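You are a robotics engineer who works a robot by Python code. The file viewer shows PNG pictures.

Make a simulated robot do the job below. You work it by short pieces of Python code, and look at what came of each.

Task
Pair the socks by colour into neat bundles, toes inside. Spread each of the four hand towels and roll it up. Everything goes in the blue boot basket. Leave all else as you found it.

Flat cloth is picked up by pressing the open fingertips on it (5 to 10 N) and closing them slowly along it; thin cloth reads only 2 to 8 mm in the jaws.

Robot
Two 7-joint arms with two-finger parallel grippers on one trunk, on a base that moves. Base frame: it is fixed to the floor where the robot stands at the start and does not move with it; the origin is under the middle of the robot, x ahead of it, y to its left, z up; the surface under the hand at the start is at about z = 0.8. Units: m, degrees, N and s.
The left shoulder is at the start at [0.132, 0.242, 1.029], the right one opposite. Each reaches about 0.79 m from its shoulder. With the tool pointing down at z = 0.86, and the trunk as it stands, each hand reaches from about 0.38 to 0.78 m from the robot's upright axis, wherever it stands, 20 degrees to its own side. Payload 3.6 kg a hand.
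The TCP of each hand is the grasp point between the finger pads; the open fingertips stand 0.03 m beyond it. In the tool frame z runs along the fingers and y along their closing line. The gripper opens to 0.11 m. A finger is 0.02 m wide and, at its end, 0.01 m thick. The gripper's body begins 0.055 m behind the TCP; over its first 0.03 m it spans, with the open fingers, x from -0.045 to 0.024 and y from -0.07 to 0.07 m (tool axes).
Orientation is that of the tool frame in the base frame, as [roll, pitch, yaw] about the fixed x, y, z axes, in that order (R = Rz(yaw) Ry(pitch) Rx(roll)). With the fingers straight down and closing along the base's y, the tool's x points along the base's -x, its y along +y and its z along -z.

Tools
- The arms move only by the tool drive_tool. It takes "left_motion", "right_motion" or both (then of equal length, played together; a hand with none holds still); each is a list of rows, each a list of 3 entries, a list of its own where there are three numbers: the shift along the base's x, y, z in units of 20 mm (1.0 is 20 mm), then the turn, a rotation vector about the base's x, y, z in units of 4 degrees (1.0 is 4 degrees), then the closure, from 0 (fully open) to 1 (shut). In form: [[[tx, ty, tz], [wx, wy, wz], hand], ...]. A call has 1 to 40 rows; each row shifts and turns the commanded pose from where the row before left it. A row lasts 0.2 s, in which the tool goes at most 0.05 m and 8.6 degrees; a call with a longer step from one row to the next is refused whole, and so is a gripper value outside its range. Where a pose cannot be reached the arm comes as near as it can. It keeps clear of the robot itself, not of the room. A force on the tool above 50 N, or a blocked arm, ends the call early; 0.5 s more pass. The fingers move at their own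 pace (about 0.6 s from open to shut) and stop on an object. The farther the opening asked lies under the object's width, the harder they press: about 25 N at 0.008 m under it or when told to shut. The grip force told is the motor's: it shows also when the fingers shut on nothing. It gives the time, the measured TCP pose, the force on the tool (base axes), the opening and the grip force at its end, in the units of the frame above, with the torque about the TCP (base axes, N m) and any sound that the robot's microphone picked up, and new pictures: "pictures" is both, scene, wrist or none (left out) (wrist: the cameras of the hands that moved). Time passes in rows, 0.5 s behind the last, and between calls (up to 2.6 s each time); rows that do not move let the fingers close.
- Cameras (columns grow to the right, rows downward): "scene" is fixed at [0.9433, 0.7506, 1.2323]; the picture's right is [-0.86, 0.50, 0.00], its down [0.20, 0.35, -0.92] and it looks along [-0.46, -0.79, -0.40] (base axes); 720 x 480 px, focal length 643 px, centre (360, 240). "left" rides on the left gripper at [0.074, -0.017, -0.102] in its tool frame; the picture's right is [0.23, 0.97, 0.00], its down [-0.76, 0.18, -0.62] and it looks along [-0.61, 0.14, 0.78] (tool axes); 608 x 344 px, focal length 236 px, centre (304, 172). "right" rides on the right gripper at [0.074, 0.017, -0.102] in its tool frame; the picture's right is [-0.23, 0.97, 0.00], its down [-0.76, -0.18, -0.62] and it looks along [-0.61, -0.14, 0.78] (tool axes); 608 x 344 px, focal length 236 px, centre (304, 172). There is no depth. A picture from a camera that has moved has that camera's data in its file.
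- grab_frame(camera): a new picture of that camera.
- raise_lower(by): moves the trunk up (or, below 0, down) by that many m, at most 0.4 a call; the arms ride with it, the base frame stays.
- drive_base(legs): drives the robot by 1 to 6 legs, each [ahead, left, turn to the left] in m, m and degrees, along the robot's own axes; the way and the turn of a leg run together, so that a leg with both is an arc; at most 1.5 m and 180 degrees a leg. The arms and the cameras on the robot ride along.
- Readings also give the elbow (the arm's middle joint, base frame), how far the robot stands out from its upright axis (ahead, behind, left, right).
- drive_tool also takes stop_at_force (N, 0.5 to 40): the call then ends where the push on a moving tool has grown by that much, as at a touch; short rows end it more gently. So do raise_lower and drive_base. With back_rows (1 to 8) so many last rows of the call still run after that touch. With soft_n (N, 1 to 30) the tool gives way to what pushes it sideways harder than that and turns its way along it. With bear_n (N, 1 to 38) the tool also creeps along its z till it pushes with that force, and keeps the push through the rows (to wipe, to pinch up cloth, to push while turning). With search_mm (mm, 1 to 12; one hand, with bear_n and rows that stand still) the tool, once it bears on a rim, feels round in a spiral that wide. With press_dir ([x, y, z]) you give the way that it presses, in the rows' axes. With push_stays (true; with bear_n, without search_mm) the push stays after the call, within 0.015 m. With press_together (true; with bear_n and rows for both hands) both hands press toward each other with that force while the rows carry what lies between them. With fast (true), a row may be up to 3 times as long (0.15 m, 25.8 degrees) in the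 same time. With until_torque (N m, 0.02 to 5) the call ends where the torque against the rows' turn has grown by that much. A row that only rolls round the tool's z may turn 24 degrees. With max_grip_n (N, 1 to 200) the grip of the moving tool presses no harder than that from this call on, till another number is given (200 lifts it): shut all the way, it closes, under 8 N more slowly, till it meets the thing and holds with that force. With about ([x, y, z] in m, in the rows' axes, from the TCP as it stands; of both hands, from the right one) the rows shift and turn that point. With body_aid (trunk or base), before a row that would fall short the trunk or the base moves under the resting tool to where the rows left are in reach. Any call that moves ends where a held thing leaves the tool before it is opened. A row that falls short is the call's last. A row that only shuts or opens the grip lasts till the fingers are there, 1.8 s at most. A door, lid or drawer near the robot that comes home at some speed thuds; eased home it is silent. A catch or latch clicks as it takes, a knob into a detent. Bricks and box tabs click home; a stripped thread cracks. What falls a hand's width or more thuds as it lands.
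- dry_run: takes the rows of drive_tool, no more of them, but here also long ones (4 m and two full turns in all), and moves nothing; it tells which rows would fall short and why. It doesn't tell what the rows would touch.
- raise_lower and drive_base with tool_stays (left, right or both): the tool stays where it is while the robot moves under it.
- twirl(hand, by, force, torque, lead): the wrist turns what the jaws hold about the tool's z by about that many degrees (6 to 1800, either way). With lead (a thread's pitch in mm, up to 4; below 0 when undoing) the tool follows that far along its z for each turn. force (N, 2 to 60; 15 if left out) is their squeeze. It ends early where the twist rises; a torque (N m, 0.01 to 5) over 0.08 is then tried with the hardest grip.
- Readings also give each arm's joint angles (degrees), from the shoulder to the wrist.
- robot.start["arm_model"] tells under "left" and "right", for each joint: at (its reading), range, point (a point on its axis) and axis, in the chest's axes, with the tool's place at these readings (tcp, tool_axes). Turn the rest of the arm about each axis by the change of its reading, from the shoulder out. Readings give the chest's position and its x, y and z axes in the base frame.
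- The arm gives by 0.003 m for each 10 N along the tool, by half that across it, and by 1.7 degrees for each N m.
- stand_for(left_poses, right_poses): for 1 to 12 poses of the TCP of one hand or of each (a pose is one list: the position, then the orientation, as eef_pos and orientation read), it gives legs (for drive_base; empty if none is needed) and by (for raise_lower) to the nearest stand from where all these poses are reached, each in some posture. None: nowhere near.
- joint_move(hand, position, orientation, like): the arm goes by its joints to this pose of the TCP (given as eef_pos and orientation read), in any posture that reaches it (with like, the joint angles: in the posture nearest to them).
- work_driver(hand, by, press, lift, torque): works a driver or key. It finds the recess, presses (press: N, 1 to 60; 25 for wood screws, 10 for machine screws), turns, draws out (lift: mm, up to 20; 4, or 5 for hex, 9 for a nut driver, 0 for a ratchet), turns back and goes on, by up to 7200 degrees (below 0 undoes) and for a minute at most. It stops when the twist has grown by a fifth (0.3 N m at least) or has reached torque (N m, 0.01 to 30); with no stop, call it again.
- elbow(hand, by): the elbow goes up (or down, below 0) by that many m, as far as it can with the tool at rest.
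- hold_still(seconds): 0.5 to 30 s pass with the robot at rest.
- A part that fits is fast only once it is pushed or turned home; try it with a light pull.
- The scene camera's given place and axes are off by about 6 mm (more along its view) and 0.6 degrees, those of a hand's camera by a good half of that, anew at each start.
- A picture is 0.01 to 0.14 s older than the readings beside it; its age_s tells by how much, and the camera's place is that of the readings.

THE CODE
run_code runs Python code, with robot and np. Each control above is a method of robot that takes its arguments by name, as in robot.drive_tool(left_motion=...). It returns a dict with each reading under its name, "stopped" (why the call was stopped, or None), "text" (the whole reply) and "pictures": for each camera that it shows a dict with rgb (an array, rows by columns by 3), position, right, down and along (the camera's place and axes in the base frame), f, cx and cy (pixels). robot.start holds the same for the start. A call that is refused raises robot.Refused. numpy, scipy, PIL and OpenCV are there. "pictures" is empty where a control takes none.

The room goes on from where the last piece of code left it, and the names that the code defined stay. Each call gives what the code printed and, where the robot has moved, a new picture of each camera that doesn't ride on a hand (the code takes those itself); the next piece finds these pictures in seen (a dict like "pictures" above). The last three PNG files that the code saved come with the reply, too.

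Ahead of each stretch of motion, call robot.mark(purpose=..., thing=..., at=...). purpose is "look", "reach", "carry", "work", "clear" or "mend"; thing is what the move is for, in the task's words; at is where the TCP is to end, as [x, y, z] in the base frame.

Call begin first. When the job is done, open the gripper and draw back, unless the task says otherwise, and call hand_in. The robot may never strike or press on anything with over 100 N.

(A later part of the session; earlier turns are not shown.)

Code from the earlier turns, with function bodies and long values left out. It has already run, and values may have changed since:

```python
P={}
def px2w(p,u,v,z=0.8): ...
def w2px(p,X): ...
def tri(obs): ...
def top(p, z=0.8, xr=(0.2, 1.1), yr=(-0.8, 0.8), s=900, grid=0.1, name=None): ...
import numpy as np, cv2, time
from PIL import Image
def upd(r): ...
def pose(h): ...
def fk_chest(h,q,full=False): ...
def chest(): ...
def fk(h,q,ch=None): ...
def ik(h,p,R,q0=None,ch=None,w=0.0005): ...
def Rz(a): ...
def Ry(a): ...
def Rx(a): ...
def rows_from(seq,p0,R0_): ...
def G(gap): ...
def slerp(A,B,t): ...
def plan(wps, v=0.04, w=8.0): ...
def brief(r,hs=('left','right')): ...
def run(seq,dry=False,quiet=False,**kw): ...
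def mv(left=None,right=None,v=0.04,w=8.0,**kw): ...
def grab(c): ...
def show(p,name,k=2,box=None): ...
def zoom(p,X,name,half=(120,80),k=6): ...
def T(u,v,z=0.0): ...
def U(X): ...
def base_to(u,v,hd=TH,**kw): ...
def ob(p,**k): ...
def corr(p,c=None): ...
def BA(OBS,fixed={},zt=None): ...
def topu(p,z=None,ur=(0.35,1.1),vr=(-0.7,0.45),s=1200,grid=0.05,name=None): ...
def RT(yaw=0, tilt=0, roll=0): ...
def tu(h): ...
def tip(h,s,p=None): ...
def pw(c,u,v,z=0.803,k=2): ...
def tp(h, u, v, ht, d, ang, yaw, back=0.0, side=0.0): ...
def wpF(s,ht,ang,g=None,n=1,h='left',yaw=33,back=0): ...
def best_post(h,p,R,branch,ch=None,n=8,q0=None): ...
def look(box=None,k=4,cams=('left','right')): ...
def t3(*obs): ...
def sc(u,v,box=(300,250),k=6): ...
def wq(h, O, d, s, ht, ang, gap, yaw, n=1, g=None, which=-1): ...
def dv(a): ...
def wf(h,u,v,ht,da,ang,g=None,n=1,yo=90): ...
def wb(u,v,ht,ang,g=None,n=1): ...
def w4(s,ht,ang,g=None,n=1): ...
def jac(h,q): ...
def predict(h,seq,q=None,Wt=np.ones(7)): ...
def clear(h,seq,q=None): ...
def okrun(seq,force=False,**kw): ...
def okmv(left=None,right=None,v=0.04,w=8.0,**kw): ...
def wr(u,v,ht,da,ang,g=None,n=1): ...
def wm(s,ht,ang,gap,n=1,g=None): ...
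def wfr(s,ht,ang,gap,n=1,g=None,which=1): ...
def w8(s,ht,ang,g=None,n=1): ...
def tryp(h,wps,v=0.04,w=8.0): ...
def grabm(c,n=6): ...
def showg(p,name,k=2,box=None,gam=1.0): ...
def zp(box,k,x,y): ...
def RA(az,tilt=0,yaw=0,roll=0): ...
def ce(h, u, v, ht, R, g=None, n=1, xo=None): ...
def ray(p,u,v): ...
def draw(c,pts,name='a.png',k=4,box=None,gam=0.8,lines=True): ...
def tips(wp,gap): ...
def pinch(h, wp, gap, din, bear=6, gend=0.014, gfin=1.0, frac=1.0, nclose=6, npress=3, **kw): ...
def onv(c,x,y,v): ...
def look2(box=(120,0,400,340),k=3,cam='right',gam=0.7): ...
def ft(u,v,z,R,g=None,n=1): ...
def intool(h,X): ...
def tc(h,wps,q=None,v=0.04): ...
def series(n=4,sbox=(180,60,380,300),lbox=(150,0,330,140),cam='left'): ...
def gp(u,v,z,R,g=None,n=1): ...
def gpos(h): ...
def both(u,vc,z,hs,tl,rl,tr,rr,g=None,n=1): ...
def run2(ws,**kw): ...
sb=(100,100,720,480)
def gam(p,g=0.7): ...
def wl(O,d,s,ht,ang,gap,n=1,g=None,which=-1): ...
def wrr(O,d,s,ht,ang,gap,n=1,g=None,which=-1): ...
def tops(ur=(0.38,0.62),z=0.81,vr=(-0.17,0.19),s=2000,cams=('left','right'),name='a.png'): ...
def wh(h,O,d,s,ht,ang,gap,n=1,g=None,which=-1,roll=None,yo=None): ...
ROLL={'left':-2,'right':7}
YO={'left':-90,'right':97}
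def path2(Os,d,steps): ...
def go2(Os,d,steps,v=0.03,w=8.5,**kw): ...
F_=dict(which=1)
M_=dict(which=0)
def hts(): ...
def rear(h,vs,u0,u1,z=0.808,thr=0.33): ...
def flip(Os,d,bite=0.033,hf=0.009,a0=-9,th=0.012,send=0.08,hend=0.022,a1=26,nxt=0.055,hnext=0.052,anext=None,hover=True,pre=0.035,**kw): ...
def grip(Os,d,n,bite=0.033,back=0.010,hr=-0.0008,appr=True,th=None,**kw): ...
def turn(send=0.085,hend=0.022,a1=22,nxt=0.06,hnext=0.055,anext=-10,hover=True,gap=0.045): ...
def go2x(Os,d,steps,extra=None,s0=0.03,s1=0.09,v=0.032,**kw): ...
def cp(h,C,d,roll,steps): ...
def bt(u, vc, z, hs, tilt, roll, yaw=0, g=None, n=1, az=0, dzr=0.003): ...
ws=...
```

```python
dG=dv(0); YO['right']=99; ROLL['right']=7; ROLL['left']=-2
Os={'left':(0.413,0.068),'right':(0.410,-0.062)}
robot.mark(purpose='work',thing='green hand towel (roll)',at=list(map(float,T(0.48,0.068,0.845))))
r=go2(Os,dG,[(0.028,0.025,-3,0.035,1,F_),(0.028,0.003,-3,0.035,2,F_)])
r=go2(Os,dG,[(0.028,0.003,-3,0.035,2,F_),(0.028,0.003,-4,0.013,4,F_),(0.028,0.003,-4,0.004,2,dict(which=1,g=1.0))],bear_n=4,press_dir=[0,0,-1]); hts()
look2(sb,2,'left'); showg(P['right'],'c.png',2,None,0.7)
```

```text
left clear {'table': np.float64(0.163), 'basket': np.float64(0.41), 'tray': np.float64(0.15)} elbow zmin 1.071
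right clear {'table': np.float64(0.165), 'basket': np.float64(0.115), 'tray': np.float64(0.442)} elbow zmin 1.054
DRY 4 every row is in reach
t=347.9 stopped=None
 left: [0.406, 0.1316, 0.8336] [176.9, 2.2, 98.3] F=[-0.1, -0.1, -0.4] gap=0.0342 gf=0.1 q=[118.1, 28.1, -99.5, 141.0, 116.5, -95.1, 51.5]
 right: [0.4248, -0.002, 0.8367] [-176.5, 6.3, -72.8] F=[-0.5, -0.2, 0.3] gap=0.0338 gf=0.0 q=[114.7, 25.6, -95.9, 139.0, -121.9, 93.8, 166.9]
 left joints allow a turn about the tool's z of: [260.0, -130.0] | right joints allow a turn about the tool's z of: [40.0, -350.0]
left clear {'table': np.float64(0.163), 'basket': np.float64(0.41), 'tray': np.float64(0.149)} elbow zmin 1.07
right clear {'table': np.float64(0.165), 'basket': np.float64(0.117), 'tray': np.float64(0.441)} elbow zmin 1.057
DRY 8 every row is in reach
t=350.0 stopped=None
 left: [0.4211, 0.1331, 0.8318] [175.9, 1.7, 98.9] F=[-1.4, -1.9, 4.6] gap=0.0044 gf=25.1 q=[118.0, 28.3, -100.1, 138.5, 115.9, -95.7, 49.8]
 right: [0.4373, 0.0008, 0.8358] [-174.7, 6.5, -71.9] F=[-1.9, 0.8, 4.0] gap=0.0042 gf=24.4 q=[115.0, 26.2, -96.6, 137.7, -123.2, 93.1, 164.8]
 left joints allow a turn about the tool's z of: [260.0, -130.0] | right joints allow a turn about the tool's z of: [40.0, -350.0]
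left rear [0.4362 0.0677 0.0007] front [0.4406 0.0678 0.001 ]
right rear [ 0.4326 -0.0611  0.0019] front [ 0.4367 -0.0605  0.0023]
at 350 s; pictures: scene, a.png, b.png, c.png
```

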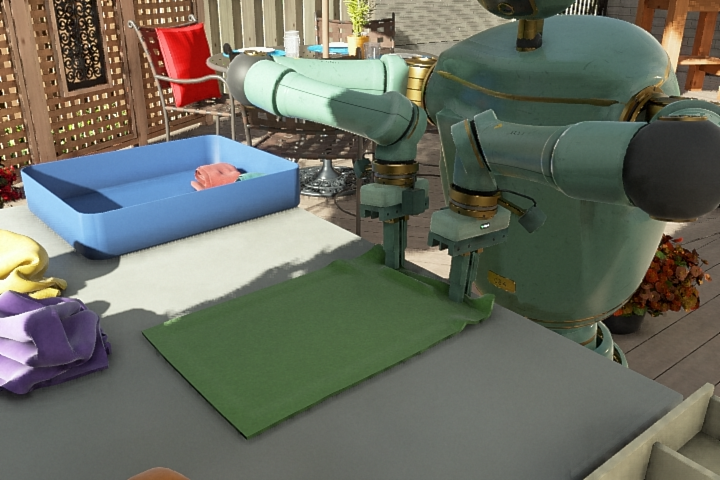

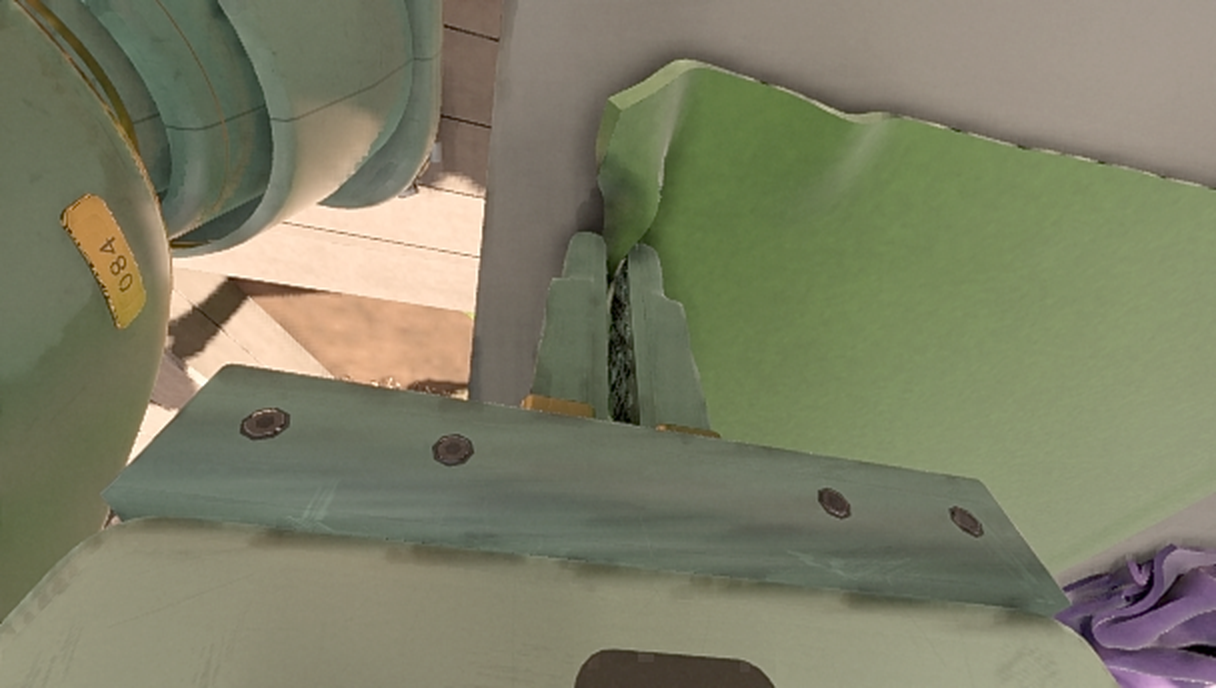

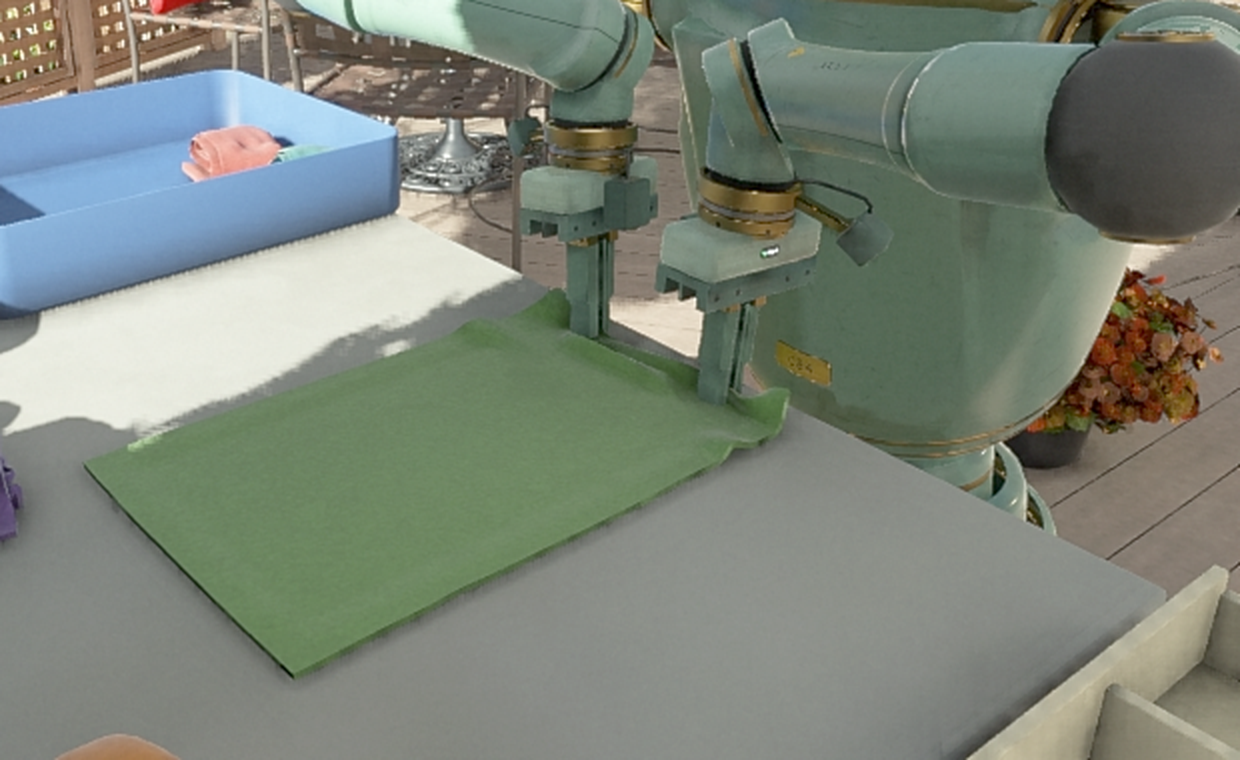

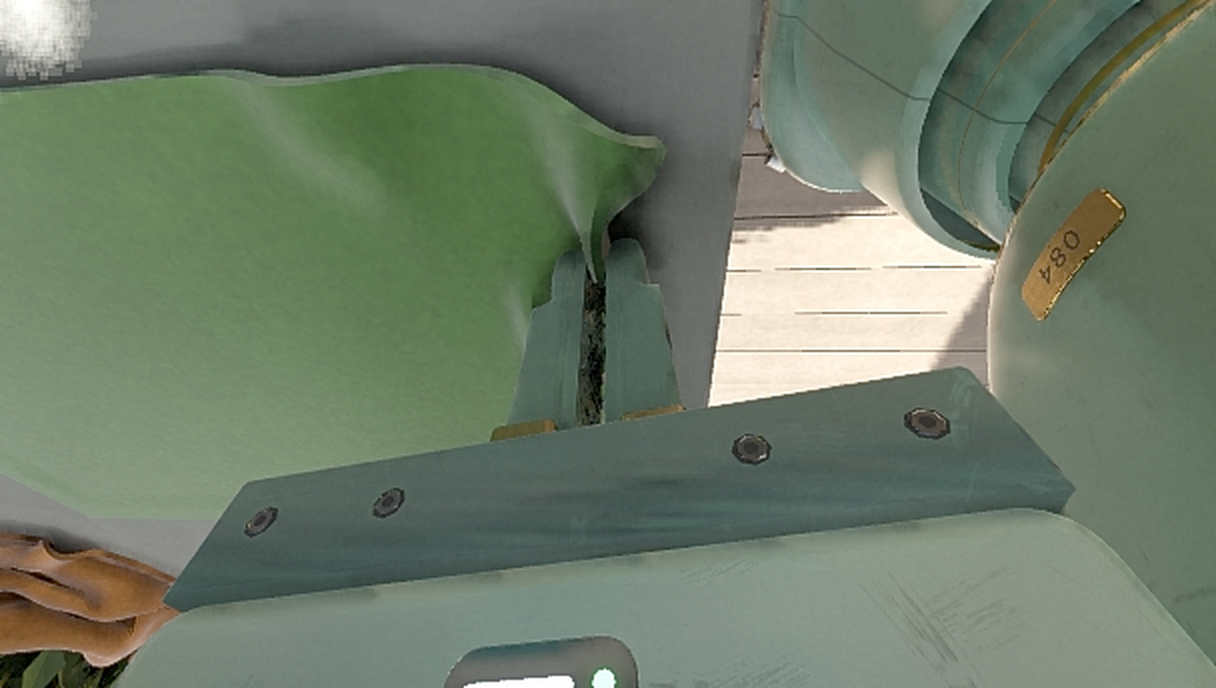

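```python
K=dict(which=0,g=1.0)
st=[(0.030,0.022,4,0.004,1,K),(0.050,0.036,12,0.004,1,K),(0.078,0.030,20,0.004,1,K),(0.084,0.018,27,0.004,1,K),(0.070,0.012,28,0.004,2,K),(0.096,0.010,28,0.026,3,F_),(0.108,0.018,24,0.03,1,F_),(0.062,0.05,0,0.036,3,M_)]
r=go2(Os,dG,st)
def check(ur,z=0.81,box=(260,220,540,400),k=4):
    for c in ['scene','left','right']: P[c]=grabm(c,2)
    tops(ur,z,(-0.16,0.16),2400)
    showg(P['scene'],'b.png',k,box,0.65)
    a=P['left']['rgb'][:150,200:440]; b=P['right']['rgb'][:150,170:410]
    Image.fromarray(cv2.resize((255*(np.hstack([a,b])/255.)**0.7).astype('u1'),None,fx=3,fy=3,interpolation=cv2.INTER_CUBIC)).save('c.png')
    print(rear('left',[0.11,0.10,0.09,0.08,0.07],max(ur[0],0.41),ur[1]),rear('right',[-0.11,-0.10,-0.09,-0.08,-0.07],max(ur[0],0.41),ur[1]))
check((0.40,0.56))
```

```text
left clear {'table': np.float64(0.147), 'basket': np.float64(0.404), 'tray': np.float64(0.129)} elbow zmin 1.045
right clear {'table': np.float64(0.15), 'basket': np.float64(0.102), 'tray': np.float64(0.434)} elbow zmin 1.036
DRY 14 every row is in reach
t=353.4 stopped=None
 left: [0.4599, 0.1394, 0.8803] [-179.9, 2.1, 98.7] F=[-0.1, -0.1, -0.2] gap=0.0367 gf=0.1 q=[123.5, 30.9, -96.1, 128.4, 130.9, -97.6, 36.4]
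 right: [0.4775, 0.0053, 0.8844] [-178.8, 6.5, -72.7] F=[-0.4, -0.1, -0.1] gap=0.0344 gf=0.1 q=[119.9, 28.3, -91.6, 127.3, -110.1, 96.4, 150.5]
 left joints allow a turn about the tool's z of: [250.0, -190.0] | right joints allow a turn about the tool's z of: [60.0, -320.0]
[np.float64(0.462), np.float64(0.464), np.float64(0.465), np.float64(0.467), np.float64(0.4695)] [np.float64(0.488), np.float64(0.4685), np.float64(0.4705), np.float64(0.4755), np.float64(0.4785)]
at 353 s; pictures: scene, a.png, b.png, c.png
```

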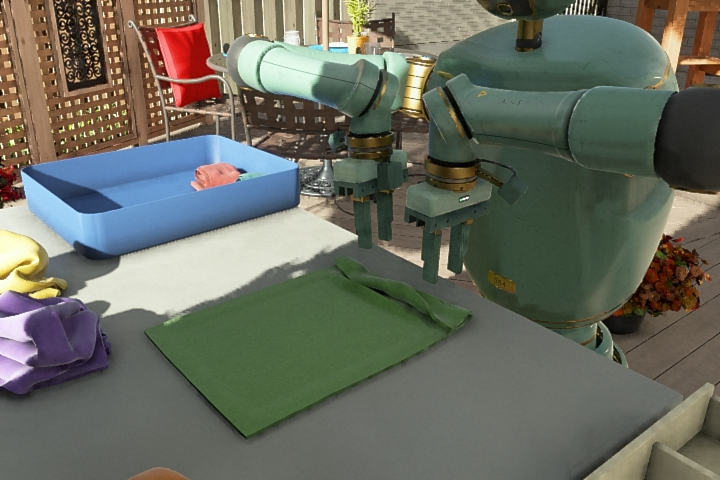

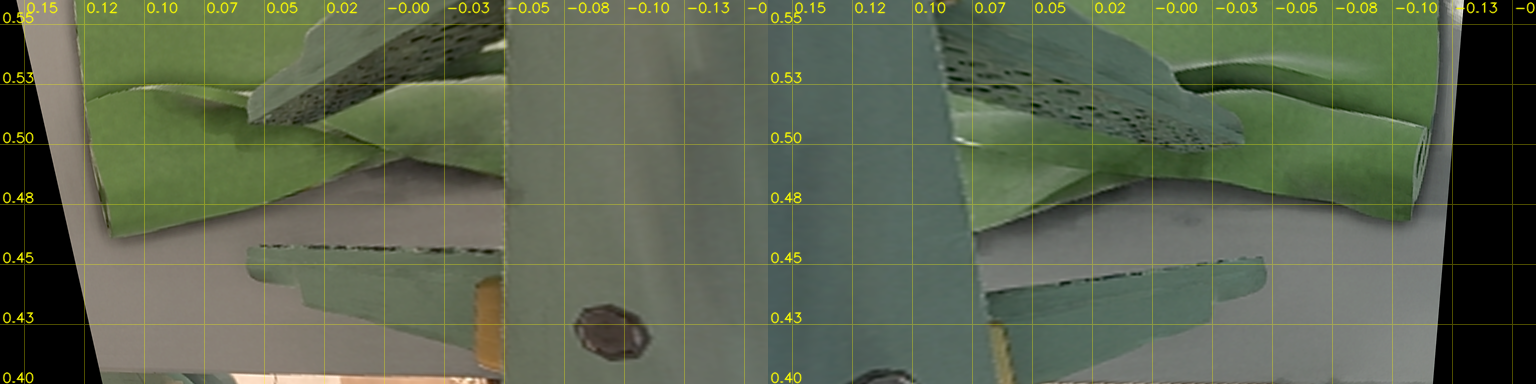

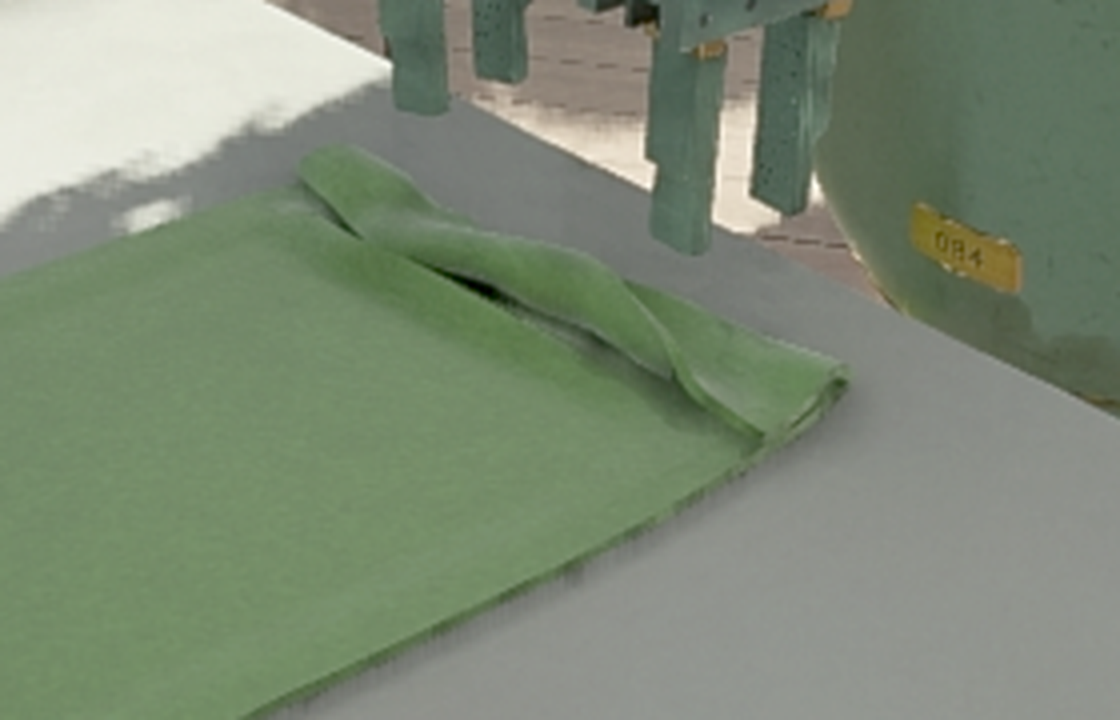

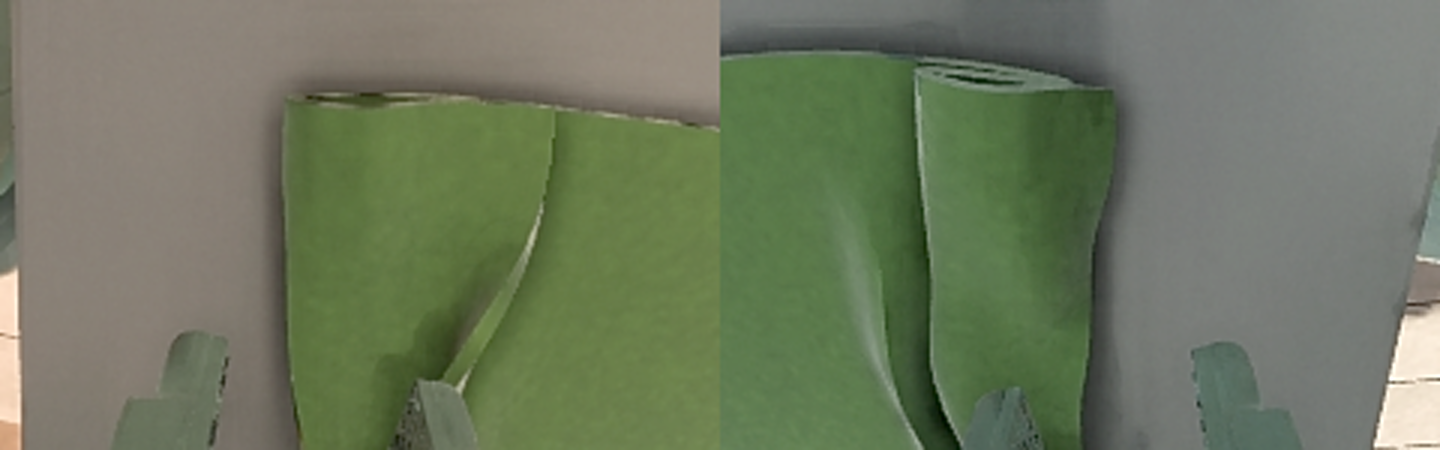

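```python
YO['right']=96; ROLL['right']=6
Os={'left':(0.470,0.07),'right':(0.474,-0.064)}
robot.mark(purpose='work',thing='green hand towel (roll)',at=list(map(float,T(0.535,0.07,0.845))))
r=go2(Os,dG,grip(Os,dG,2.5,bite=0.036,back=0.008,hr=-0.001,th=0.011),v=0.032); hts()
look2(sb,2,'left'); showg(P['right'],'c.png',2,None,0.7)
```

```text
left clear {'table': np.float64(0.157), 'basket': np.float64(0.409), 'tray': np.float64(0.148)} elbow zmin 1.071
right clear {'table': np.float64(0.16), 'basket': np.float64(0.122), 'tray': np.float64(0.438)} elbow zmin 1.066
DRY 10 every row is in reach
t=356.1 stopped=None
 left: [0.4766, 0.1436, 0.8354] [165.3, 2.0, 98.5] F=[-0.6, 0.1, 1.3] gap=0.0061 gf=10.7 q=[119.3, 29.6, -101.8, 135.2, 106.8, -97.2, 47.1]
 right: [0.5005, 0.0083, 0.8386] [-164.5, 4.8, -75.3] F=[-1.5, -0.6, 3.9] gap=0.0095 gf=15.8 q=[119.1, 26.5, -101.0, 132.6, -131.1, 92.2, 165.0]
 left joints allow a turn about the tool's z of: [250.0, -130.0] | right joints allow a turn about the tool's z of: [40.0, -360.0]
left rear [0.4974 0.0697 0.0046] front [0.5033 0.0697 0.0062]
right rear [ 0.4993 -0.0638  0.0045] front [ 0.5084 -0.063   0.0071]
at 356 s; pictures: scene, a.png, b.png, c.png
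```

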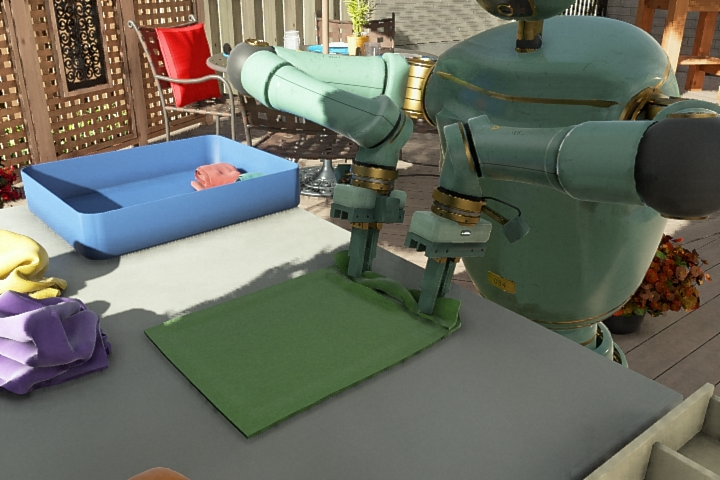

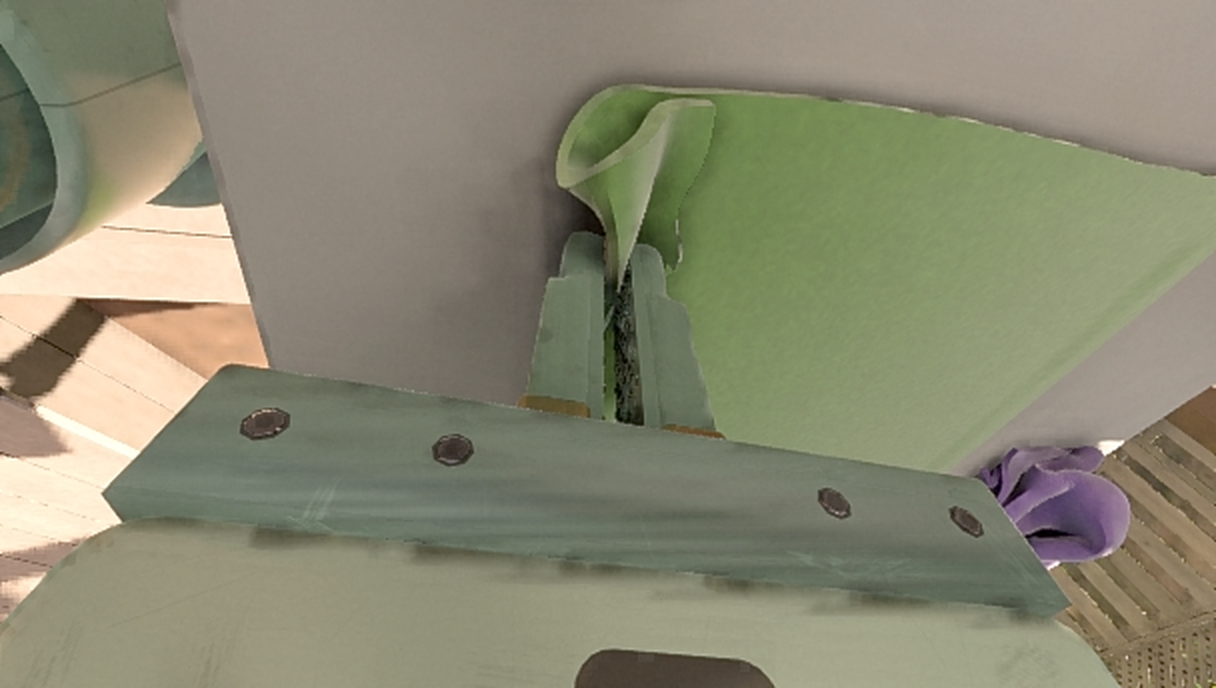

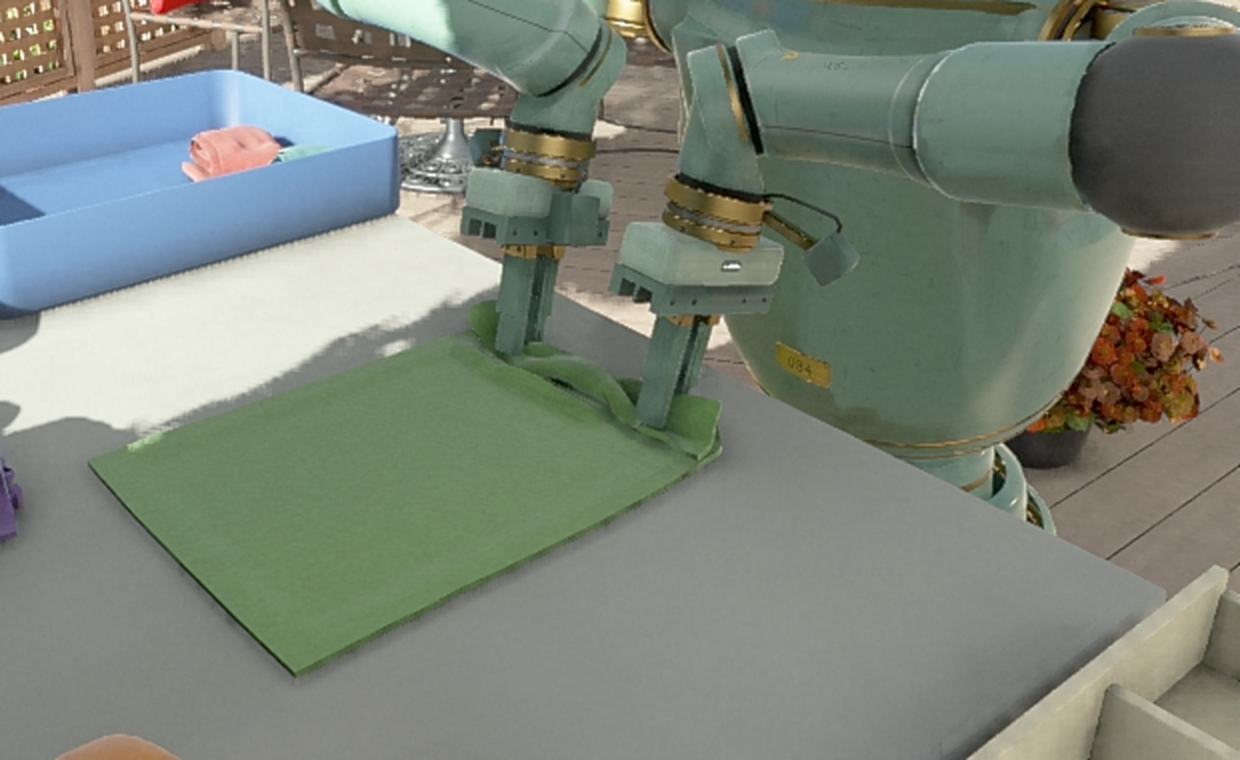

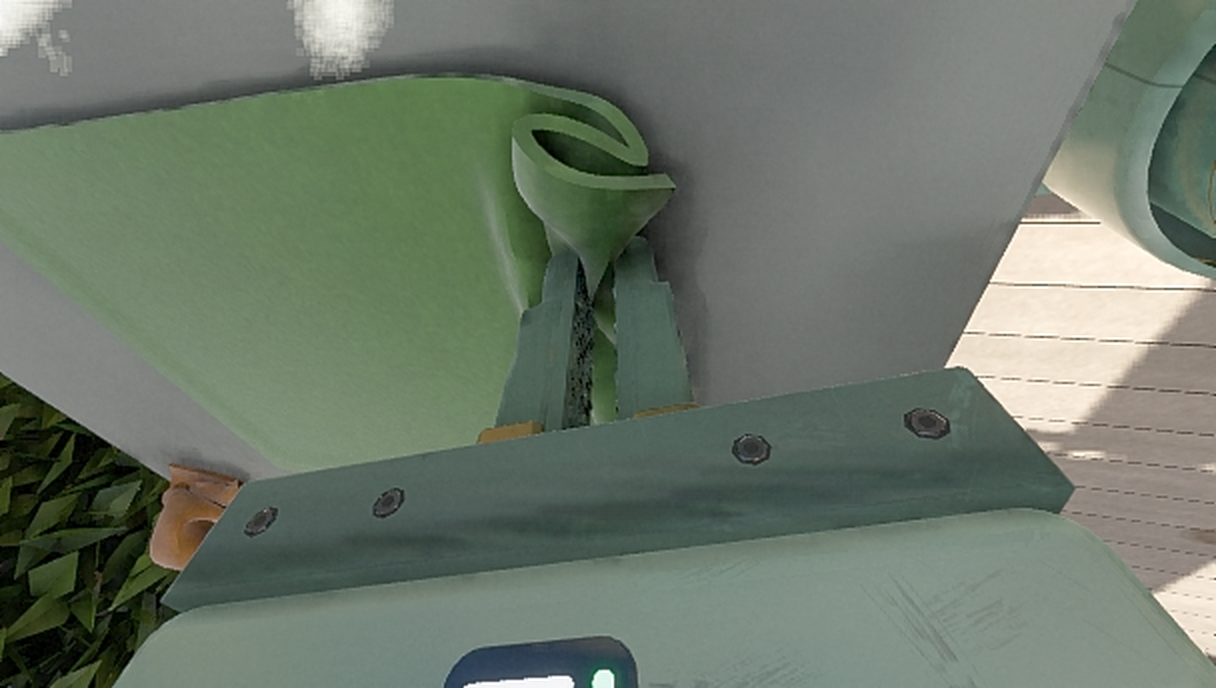

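```python
r=go2x(Os,dG,turn(send=0.064,hend=0.017,a1=31,nxt=0.05,hnext=0.05,anext=-2,gap=0.055),extra={'right':-0.003},s1=0.06)
check((0.44,0.60),0.812)
```

```text
left clear {'table': np.float64(0.147), 'basket': np.float64(0.406), 'tray': np.float64(0.14)} elbow zmin 1.051
right clear {'table': np.float64(0.149), 'basket': np.float64(0.118), 'tray': np.float64(0.432)} elbow zmin 1.049
DRY 16 every row is in reach
t=360.5 stopped=None
 left: [0.519, 0.1508, 0.8792] [177.9, 1.9, 98.7] F=[0.1, -0.2, -0.4] gap=0.055 gf=0.1 q=[122.8, 30.6, -97.3, 118.1, 129.1, -98.9, 27.2]
 right: [0.5401, 0.0137, 0.8838] [-177.7, 5.7, -75.5] F=[-0.4, 0.0, -0.1] gap=0.0546 gf=0.1 q=[121.7, 27.3, -95.4, 115.6, -109.4, 95.4, 142.4]
 left joints allow a turn about the tool's z of: [240.0, -190.0] | right joints allow a turn about the tool's z of: [30.0, -310.0]
[np.float64(0.479), np.float64(0.4805), np.float64(0.4825), np.float64(0.4845), np.float64(0.4855)] [np.float64(0.5025), np.float64(0.5025), np.float64(0.5025), np.float64(0.5015), np.float64(0.4995)]
at 361 s; pictures: scene, a.png, b.png, c.png
```

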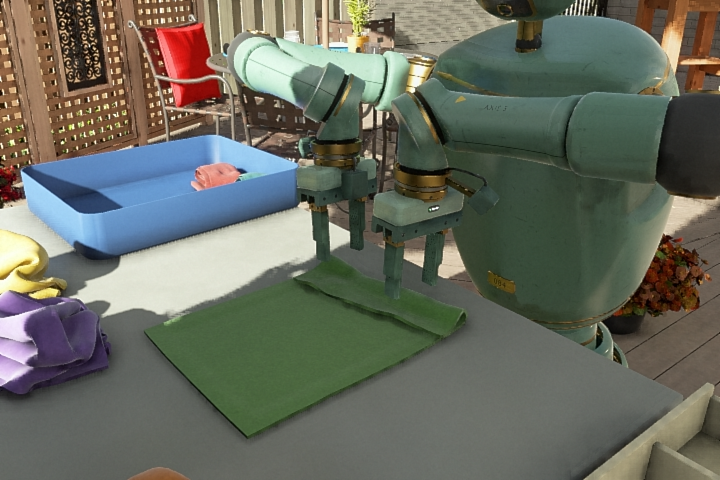

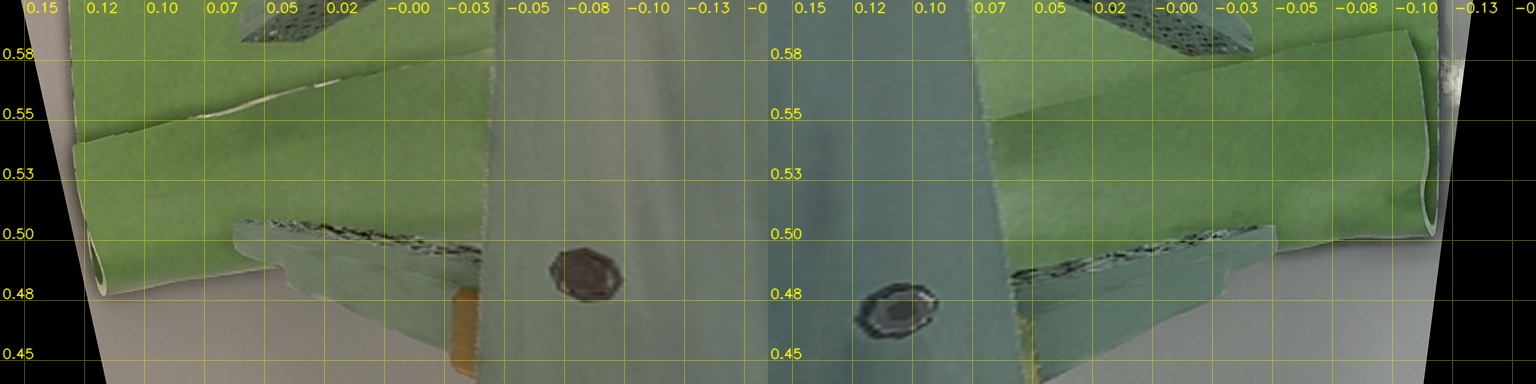

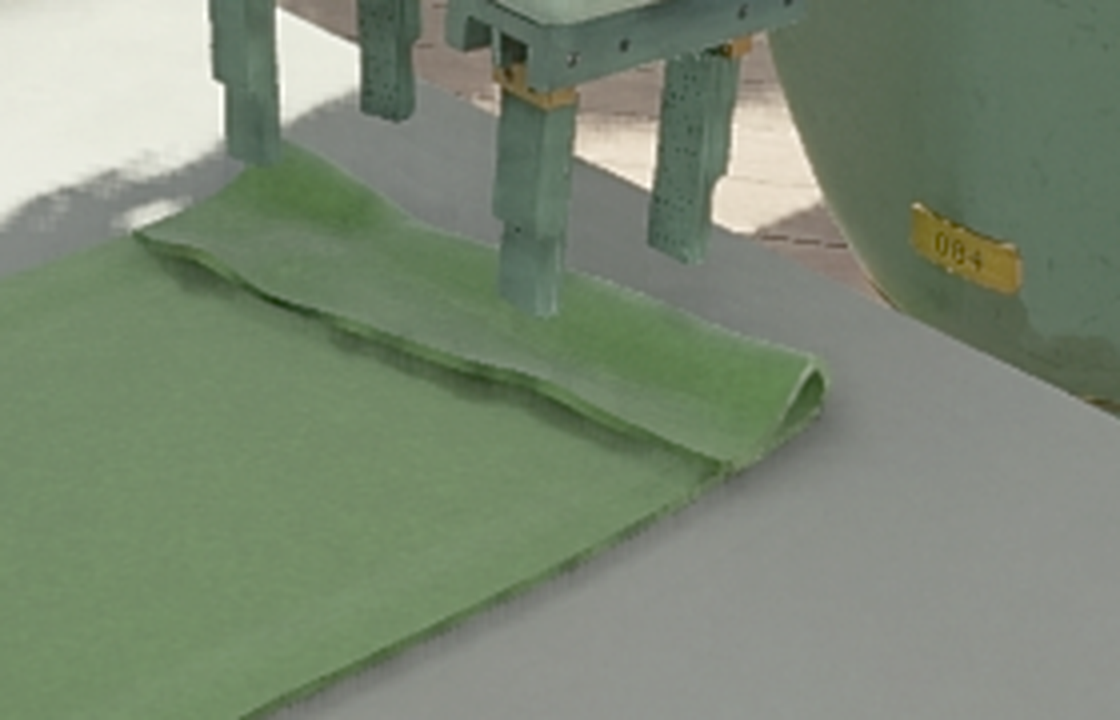

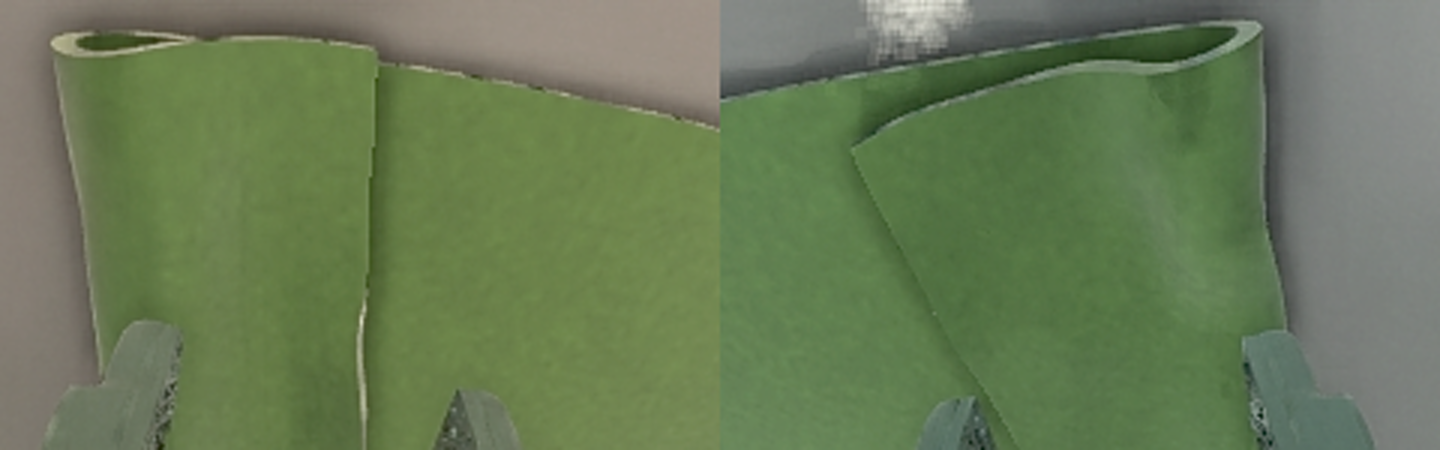

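```python
SL=[(0.572,0.03,-3,0.004,3),(0.570,0.003,-3,0.004,2),(0.519,0.003,-3,0.004,6),(0.522,0.028,-3,0.004,1),(0.485,0.05,-4,0.04,3)]
SR=[(0.60,0.03,-3,0.004,3),(0.599,0.0035,-3,0.004,2),(0.519,0.0035,-3,0.004,6),(0.522,0.028,-3,0.004,1),(0.485,0.05,-4,0.04,3)]
Lw=[wh('left',(0,0.07),dG,*s,which=0) for s in SL]; Rw=[wh('right',(0,-0.064),dG,*s,which=0) for s in SR]
robot.mark(purpose='mend',thing='green hand towel (even the first fold)',at=list(map(float,Lw[2][0])))
r=okmv(left=Lw,right=Rw,v=0.03)
check((0.42,0.58),0.81)
```

```text
left clear {'table': np.float64(0.164), 'basket': np.float64(0.412), 'tray': np.float64(0.137)} elbow zmin 1.056
right clear {'table': np.float64(0.167), 'basket': np.float64(0.12), 'tray': np.float64(0.441)} elbow zmin 1.063
DRY 15 every row is in reach
t=364.6 stopped=None
 left: [0.466, 0.1414, 0.8821] [175.9, 1.8, 98.4] F=[0.2, 0.0, -0.4] gap=0.0397 gf=0.1 q=[125.0, 30.8, -97.0, 129.9, 127.2, -97.2, 37.8]
 right: [0.4874, 0.0048, 0.8843] [-175.5, 5.3, -75.2] F=[-0.3, -0.1, 0.1] gap=0.0401 gf=0.0 q=[121.7, 28.0, -93.4, 127.7, -112.9, 96.0, 154.1]
 left joints allow a turn about the tool's z of: [250.0, -180.0] | right joints allow a turn about the tool's z of: [20.0, -330.0]
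[np.float64(0.4425), np.float64(0.442), np.float64(0.441), np.float64(0.4405), np.float64(0.4395)] [np.float64(0.4395), np.float64(0.4225), np.float64(0.4245), np.float64(0.4265), np.float64(0.4285)]
at 365 s; pictures: scene, a.png, b.png, c.png
```

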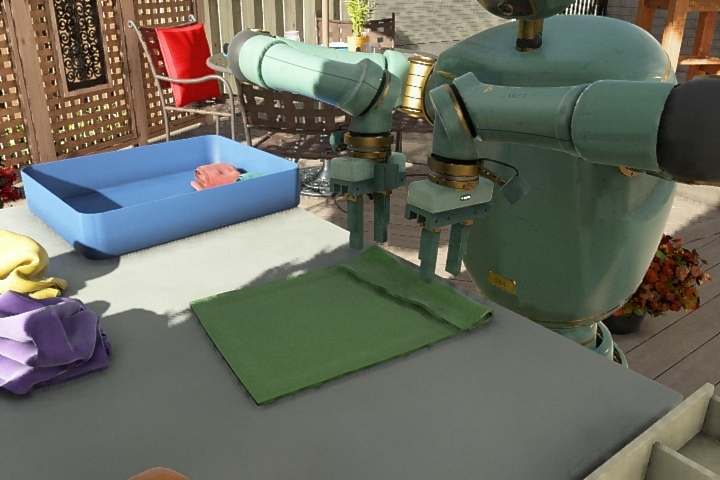

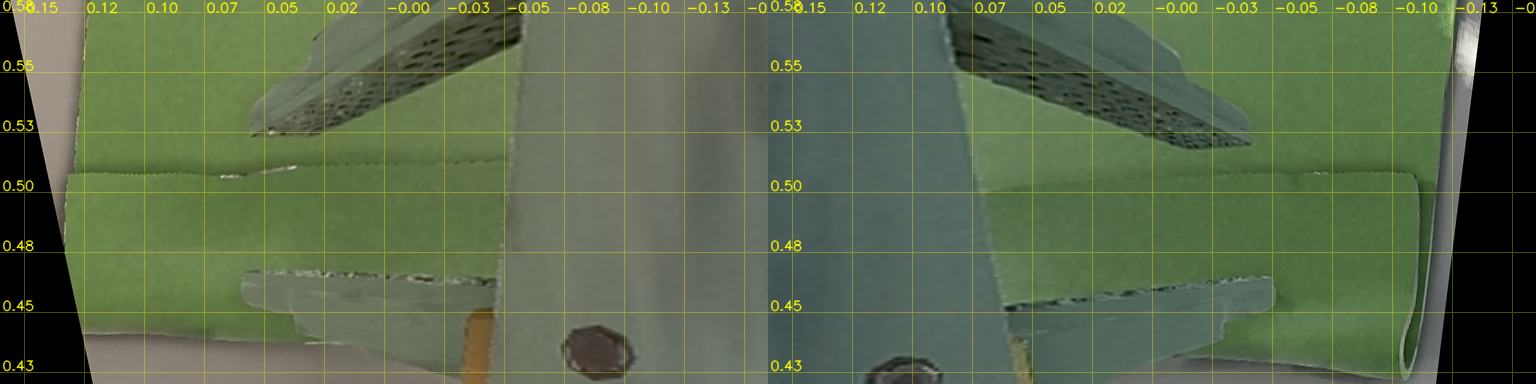

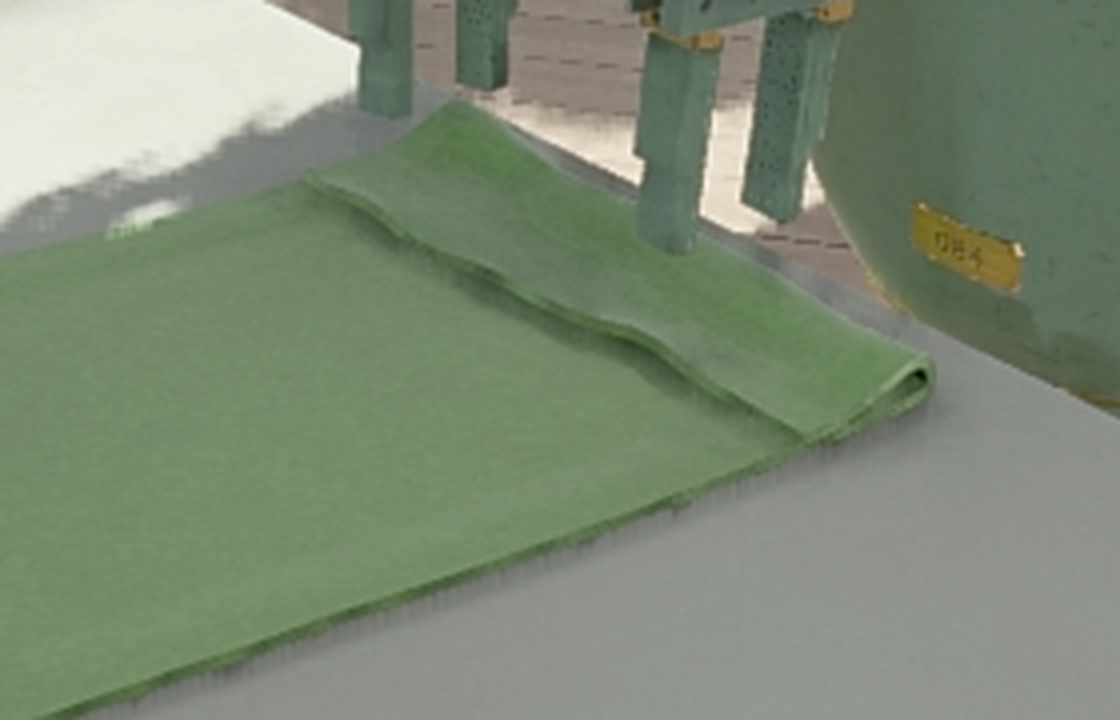

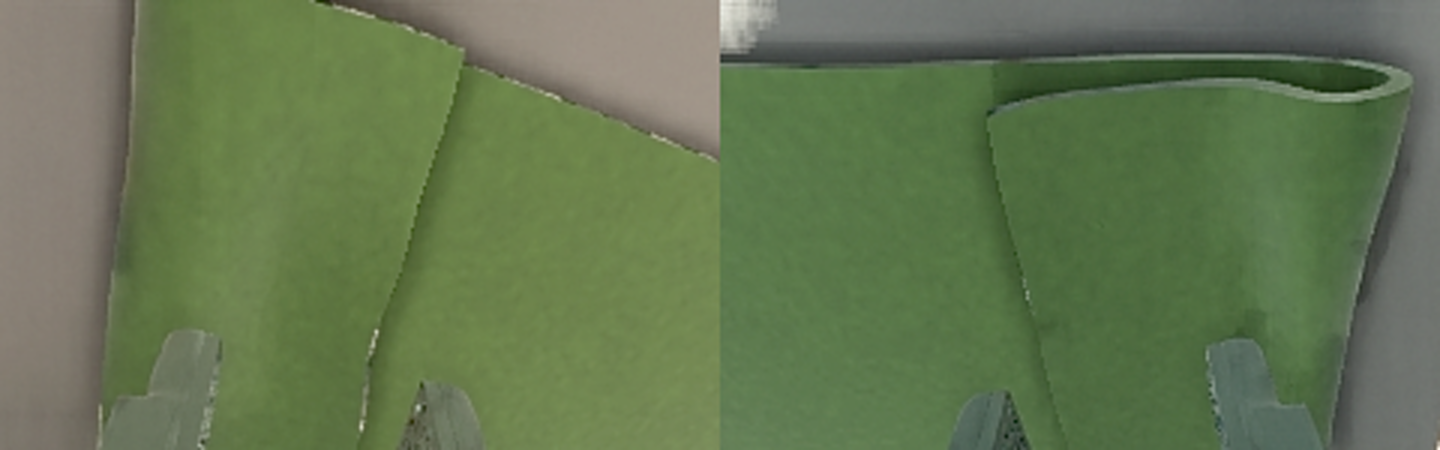

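```python
import inspect
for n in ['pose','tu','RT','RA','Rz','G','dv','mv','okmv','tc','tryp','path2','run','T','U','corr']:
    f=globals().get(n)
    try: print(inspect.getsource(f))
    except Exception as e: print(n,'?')
print(F_,M_)
check((0.38,0.62))
showg(P['scene'],'b.png',2,None,0.75)
```

```text
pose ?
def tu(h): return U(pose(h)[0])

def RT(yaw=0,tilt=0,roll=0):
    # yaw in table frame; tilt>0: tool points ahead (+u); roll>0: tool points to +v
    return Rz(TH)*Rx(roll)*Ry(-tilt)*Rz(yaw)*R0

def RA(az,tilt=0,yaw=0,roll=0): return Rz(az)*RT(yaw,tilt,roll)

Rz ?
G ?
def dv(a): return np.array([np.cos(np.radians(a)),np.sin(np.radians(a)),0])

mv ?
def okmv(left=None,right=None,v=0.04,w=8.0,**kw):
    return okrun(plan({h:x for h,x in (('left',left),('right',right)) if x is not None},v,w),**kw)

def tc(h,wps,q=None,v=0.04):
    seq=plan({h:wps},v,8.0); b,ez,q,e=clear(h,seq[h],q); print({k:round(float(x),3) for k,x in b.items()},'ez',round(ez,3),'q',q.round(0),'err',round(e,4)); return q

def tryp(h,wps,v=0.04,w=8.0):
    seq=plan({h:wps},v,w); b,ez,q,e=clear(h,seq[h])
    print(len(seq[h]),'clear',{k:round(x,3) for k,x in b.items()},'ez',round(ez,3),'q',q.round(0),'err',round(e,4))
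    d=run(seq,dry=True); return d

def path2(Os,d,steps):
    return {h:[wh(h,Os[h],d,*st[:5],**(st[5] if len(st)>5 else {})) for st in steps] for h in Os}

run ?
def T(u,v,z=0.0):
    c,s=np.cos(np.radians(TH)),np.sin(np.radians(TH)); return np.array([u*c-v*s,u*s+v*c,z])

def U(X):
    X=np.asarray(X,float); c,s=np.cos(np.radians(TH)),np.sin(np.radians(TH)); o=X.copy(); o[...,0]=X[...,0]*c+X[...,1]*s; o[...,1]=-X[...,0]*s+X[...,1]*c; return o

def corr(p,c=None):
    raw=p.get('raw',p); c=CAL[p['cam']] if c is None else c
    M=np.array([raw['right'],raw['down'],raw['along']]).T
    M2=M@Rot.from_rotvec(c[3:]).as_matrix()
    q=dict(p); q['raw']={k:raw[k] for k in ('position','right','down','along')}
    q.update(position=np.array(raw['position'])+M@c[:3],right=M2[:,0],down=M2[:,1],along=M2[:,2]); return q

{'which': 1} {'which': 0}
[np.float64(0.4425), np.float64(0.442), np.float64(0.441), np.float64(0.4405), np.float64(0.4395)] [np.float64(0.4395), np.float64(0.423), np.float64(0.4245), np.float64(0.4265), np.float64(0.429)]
at 365 s; pictures: a.png, c.png, b.png
```

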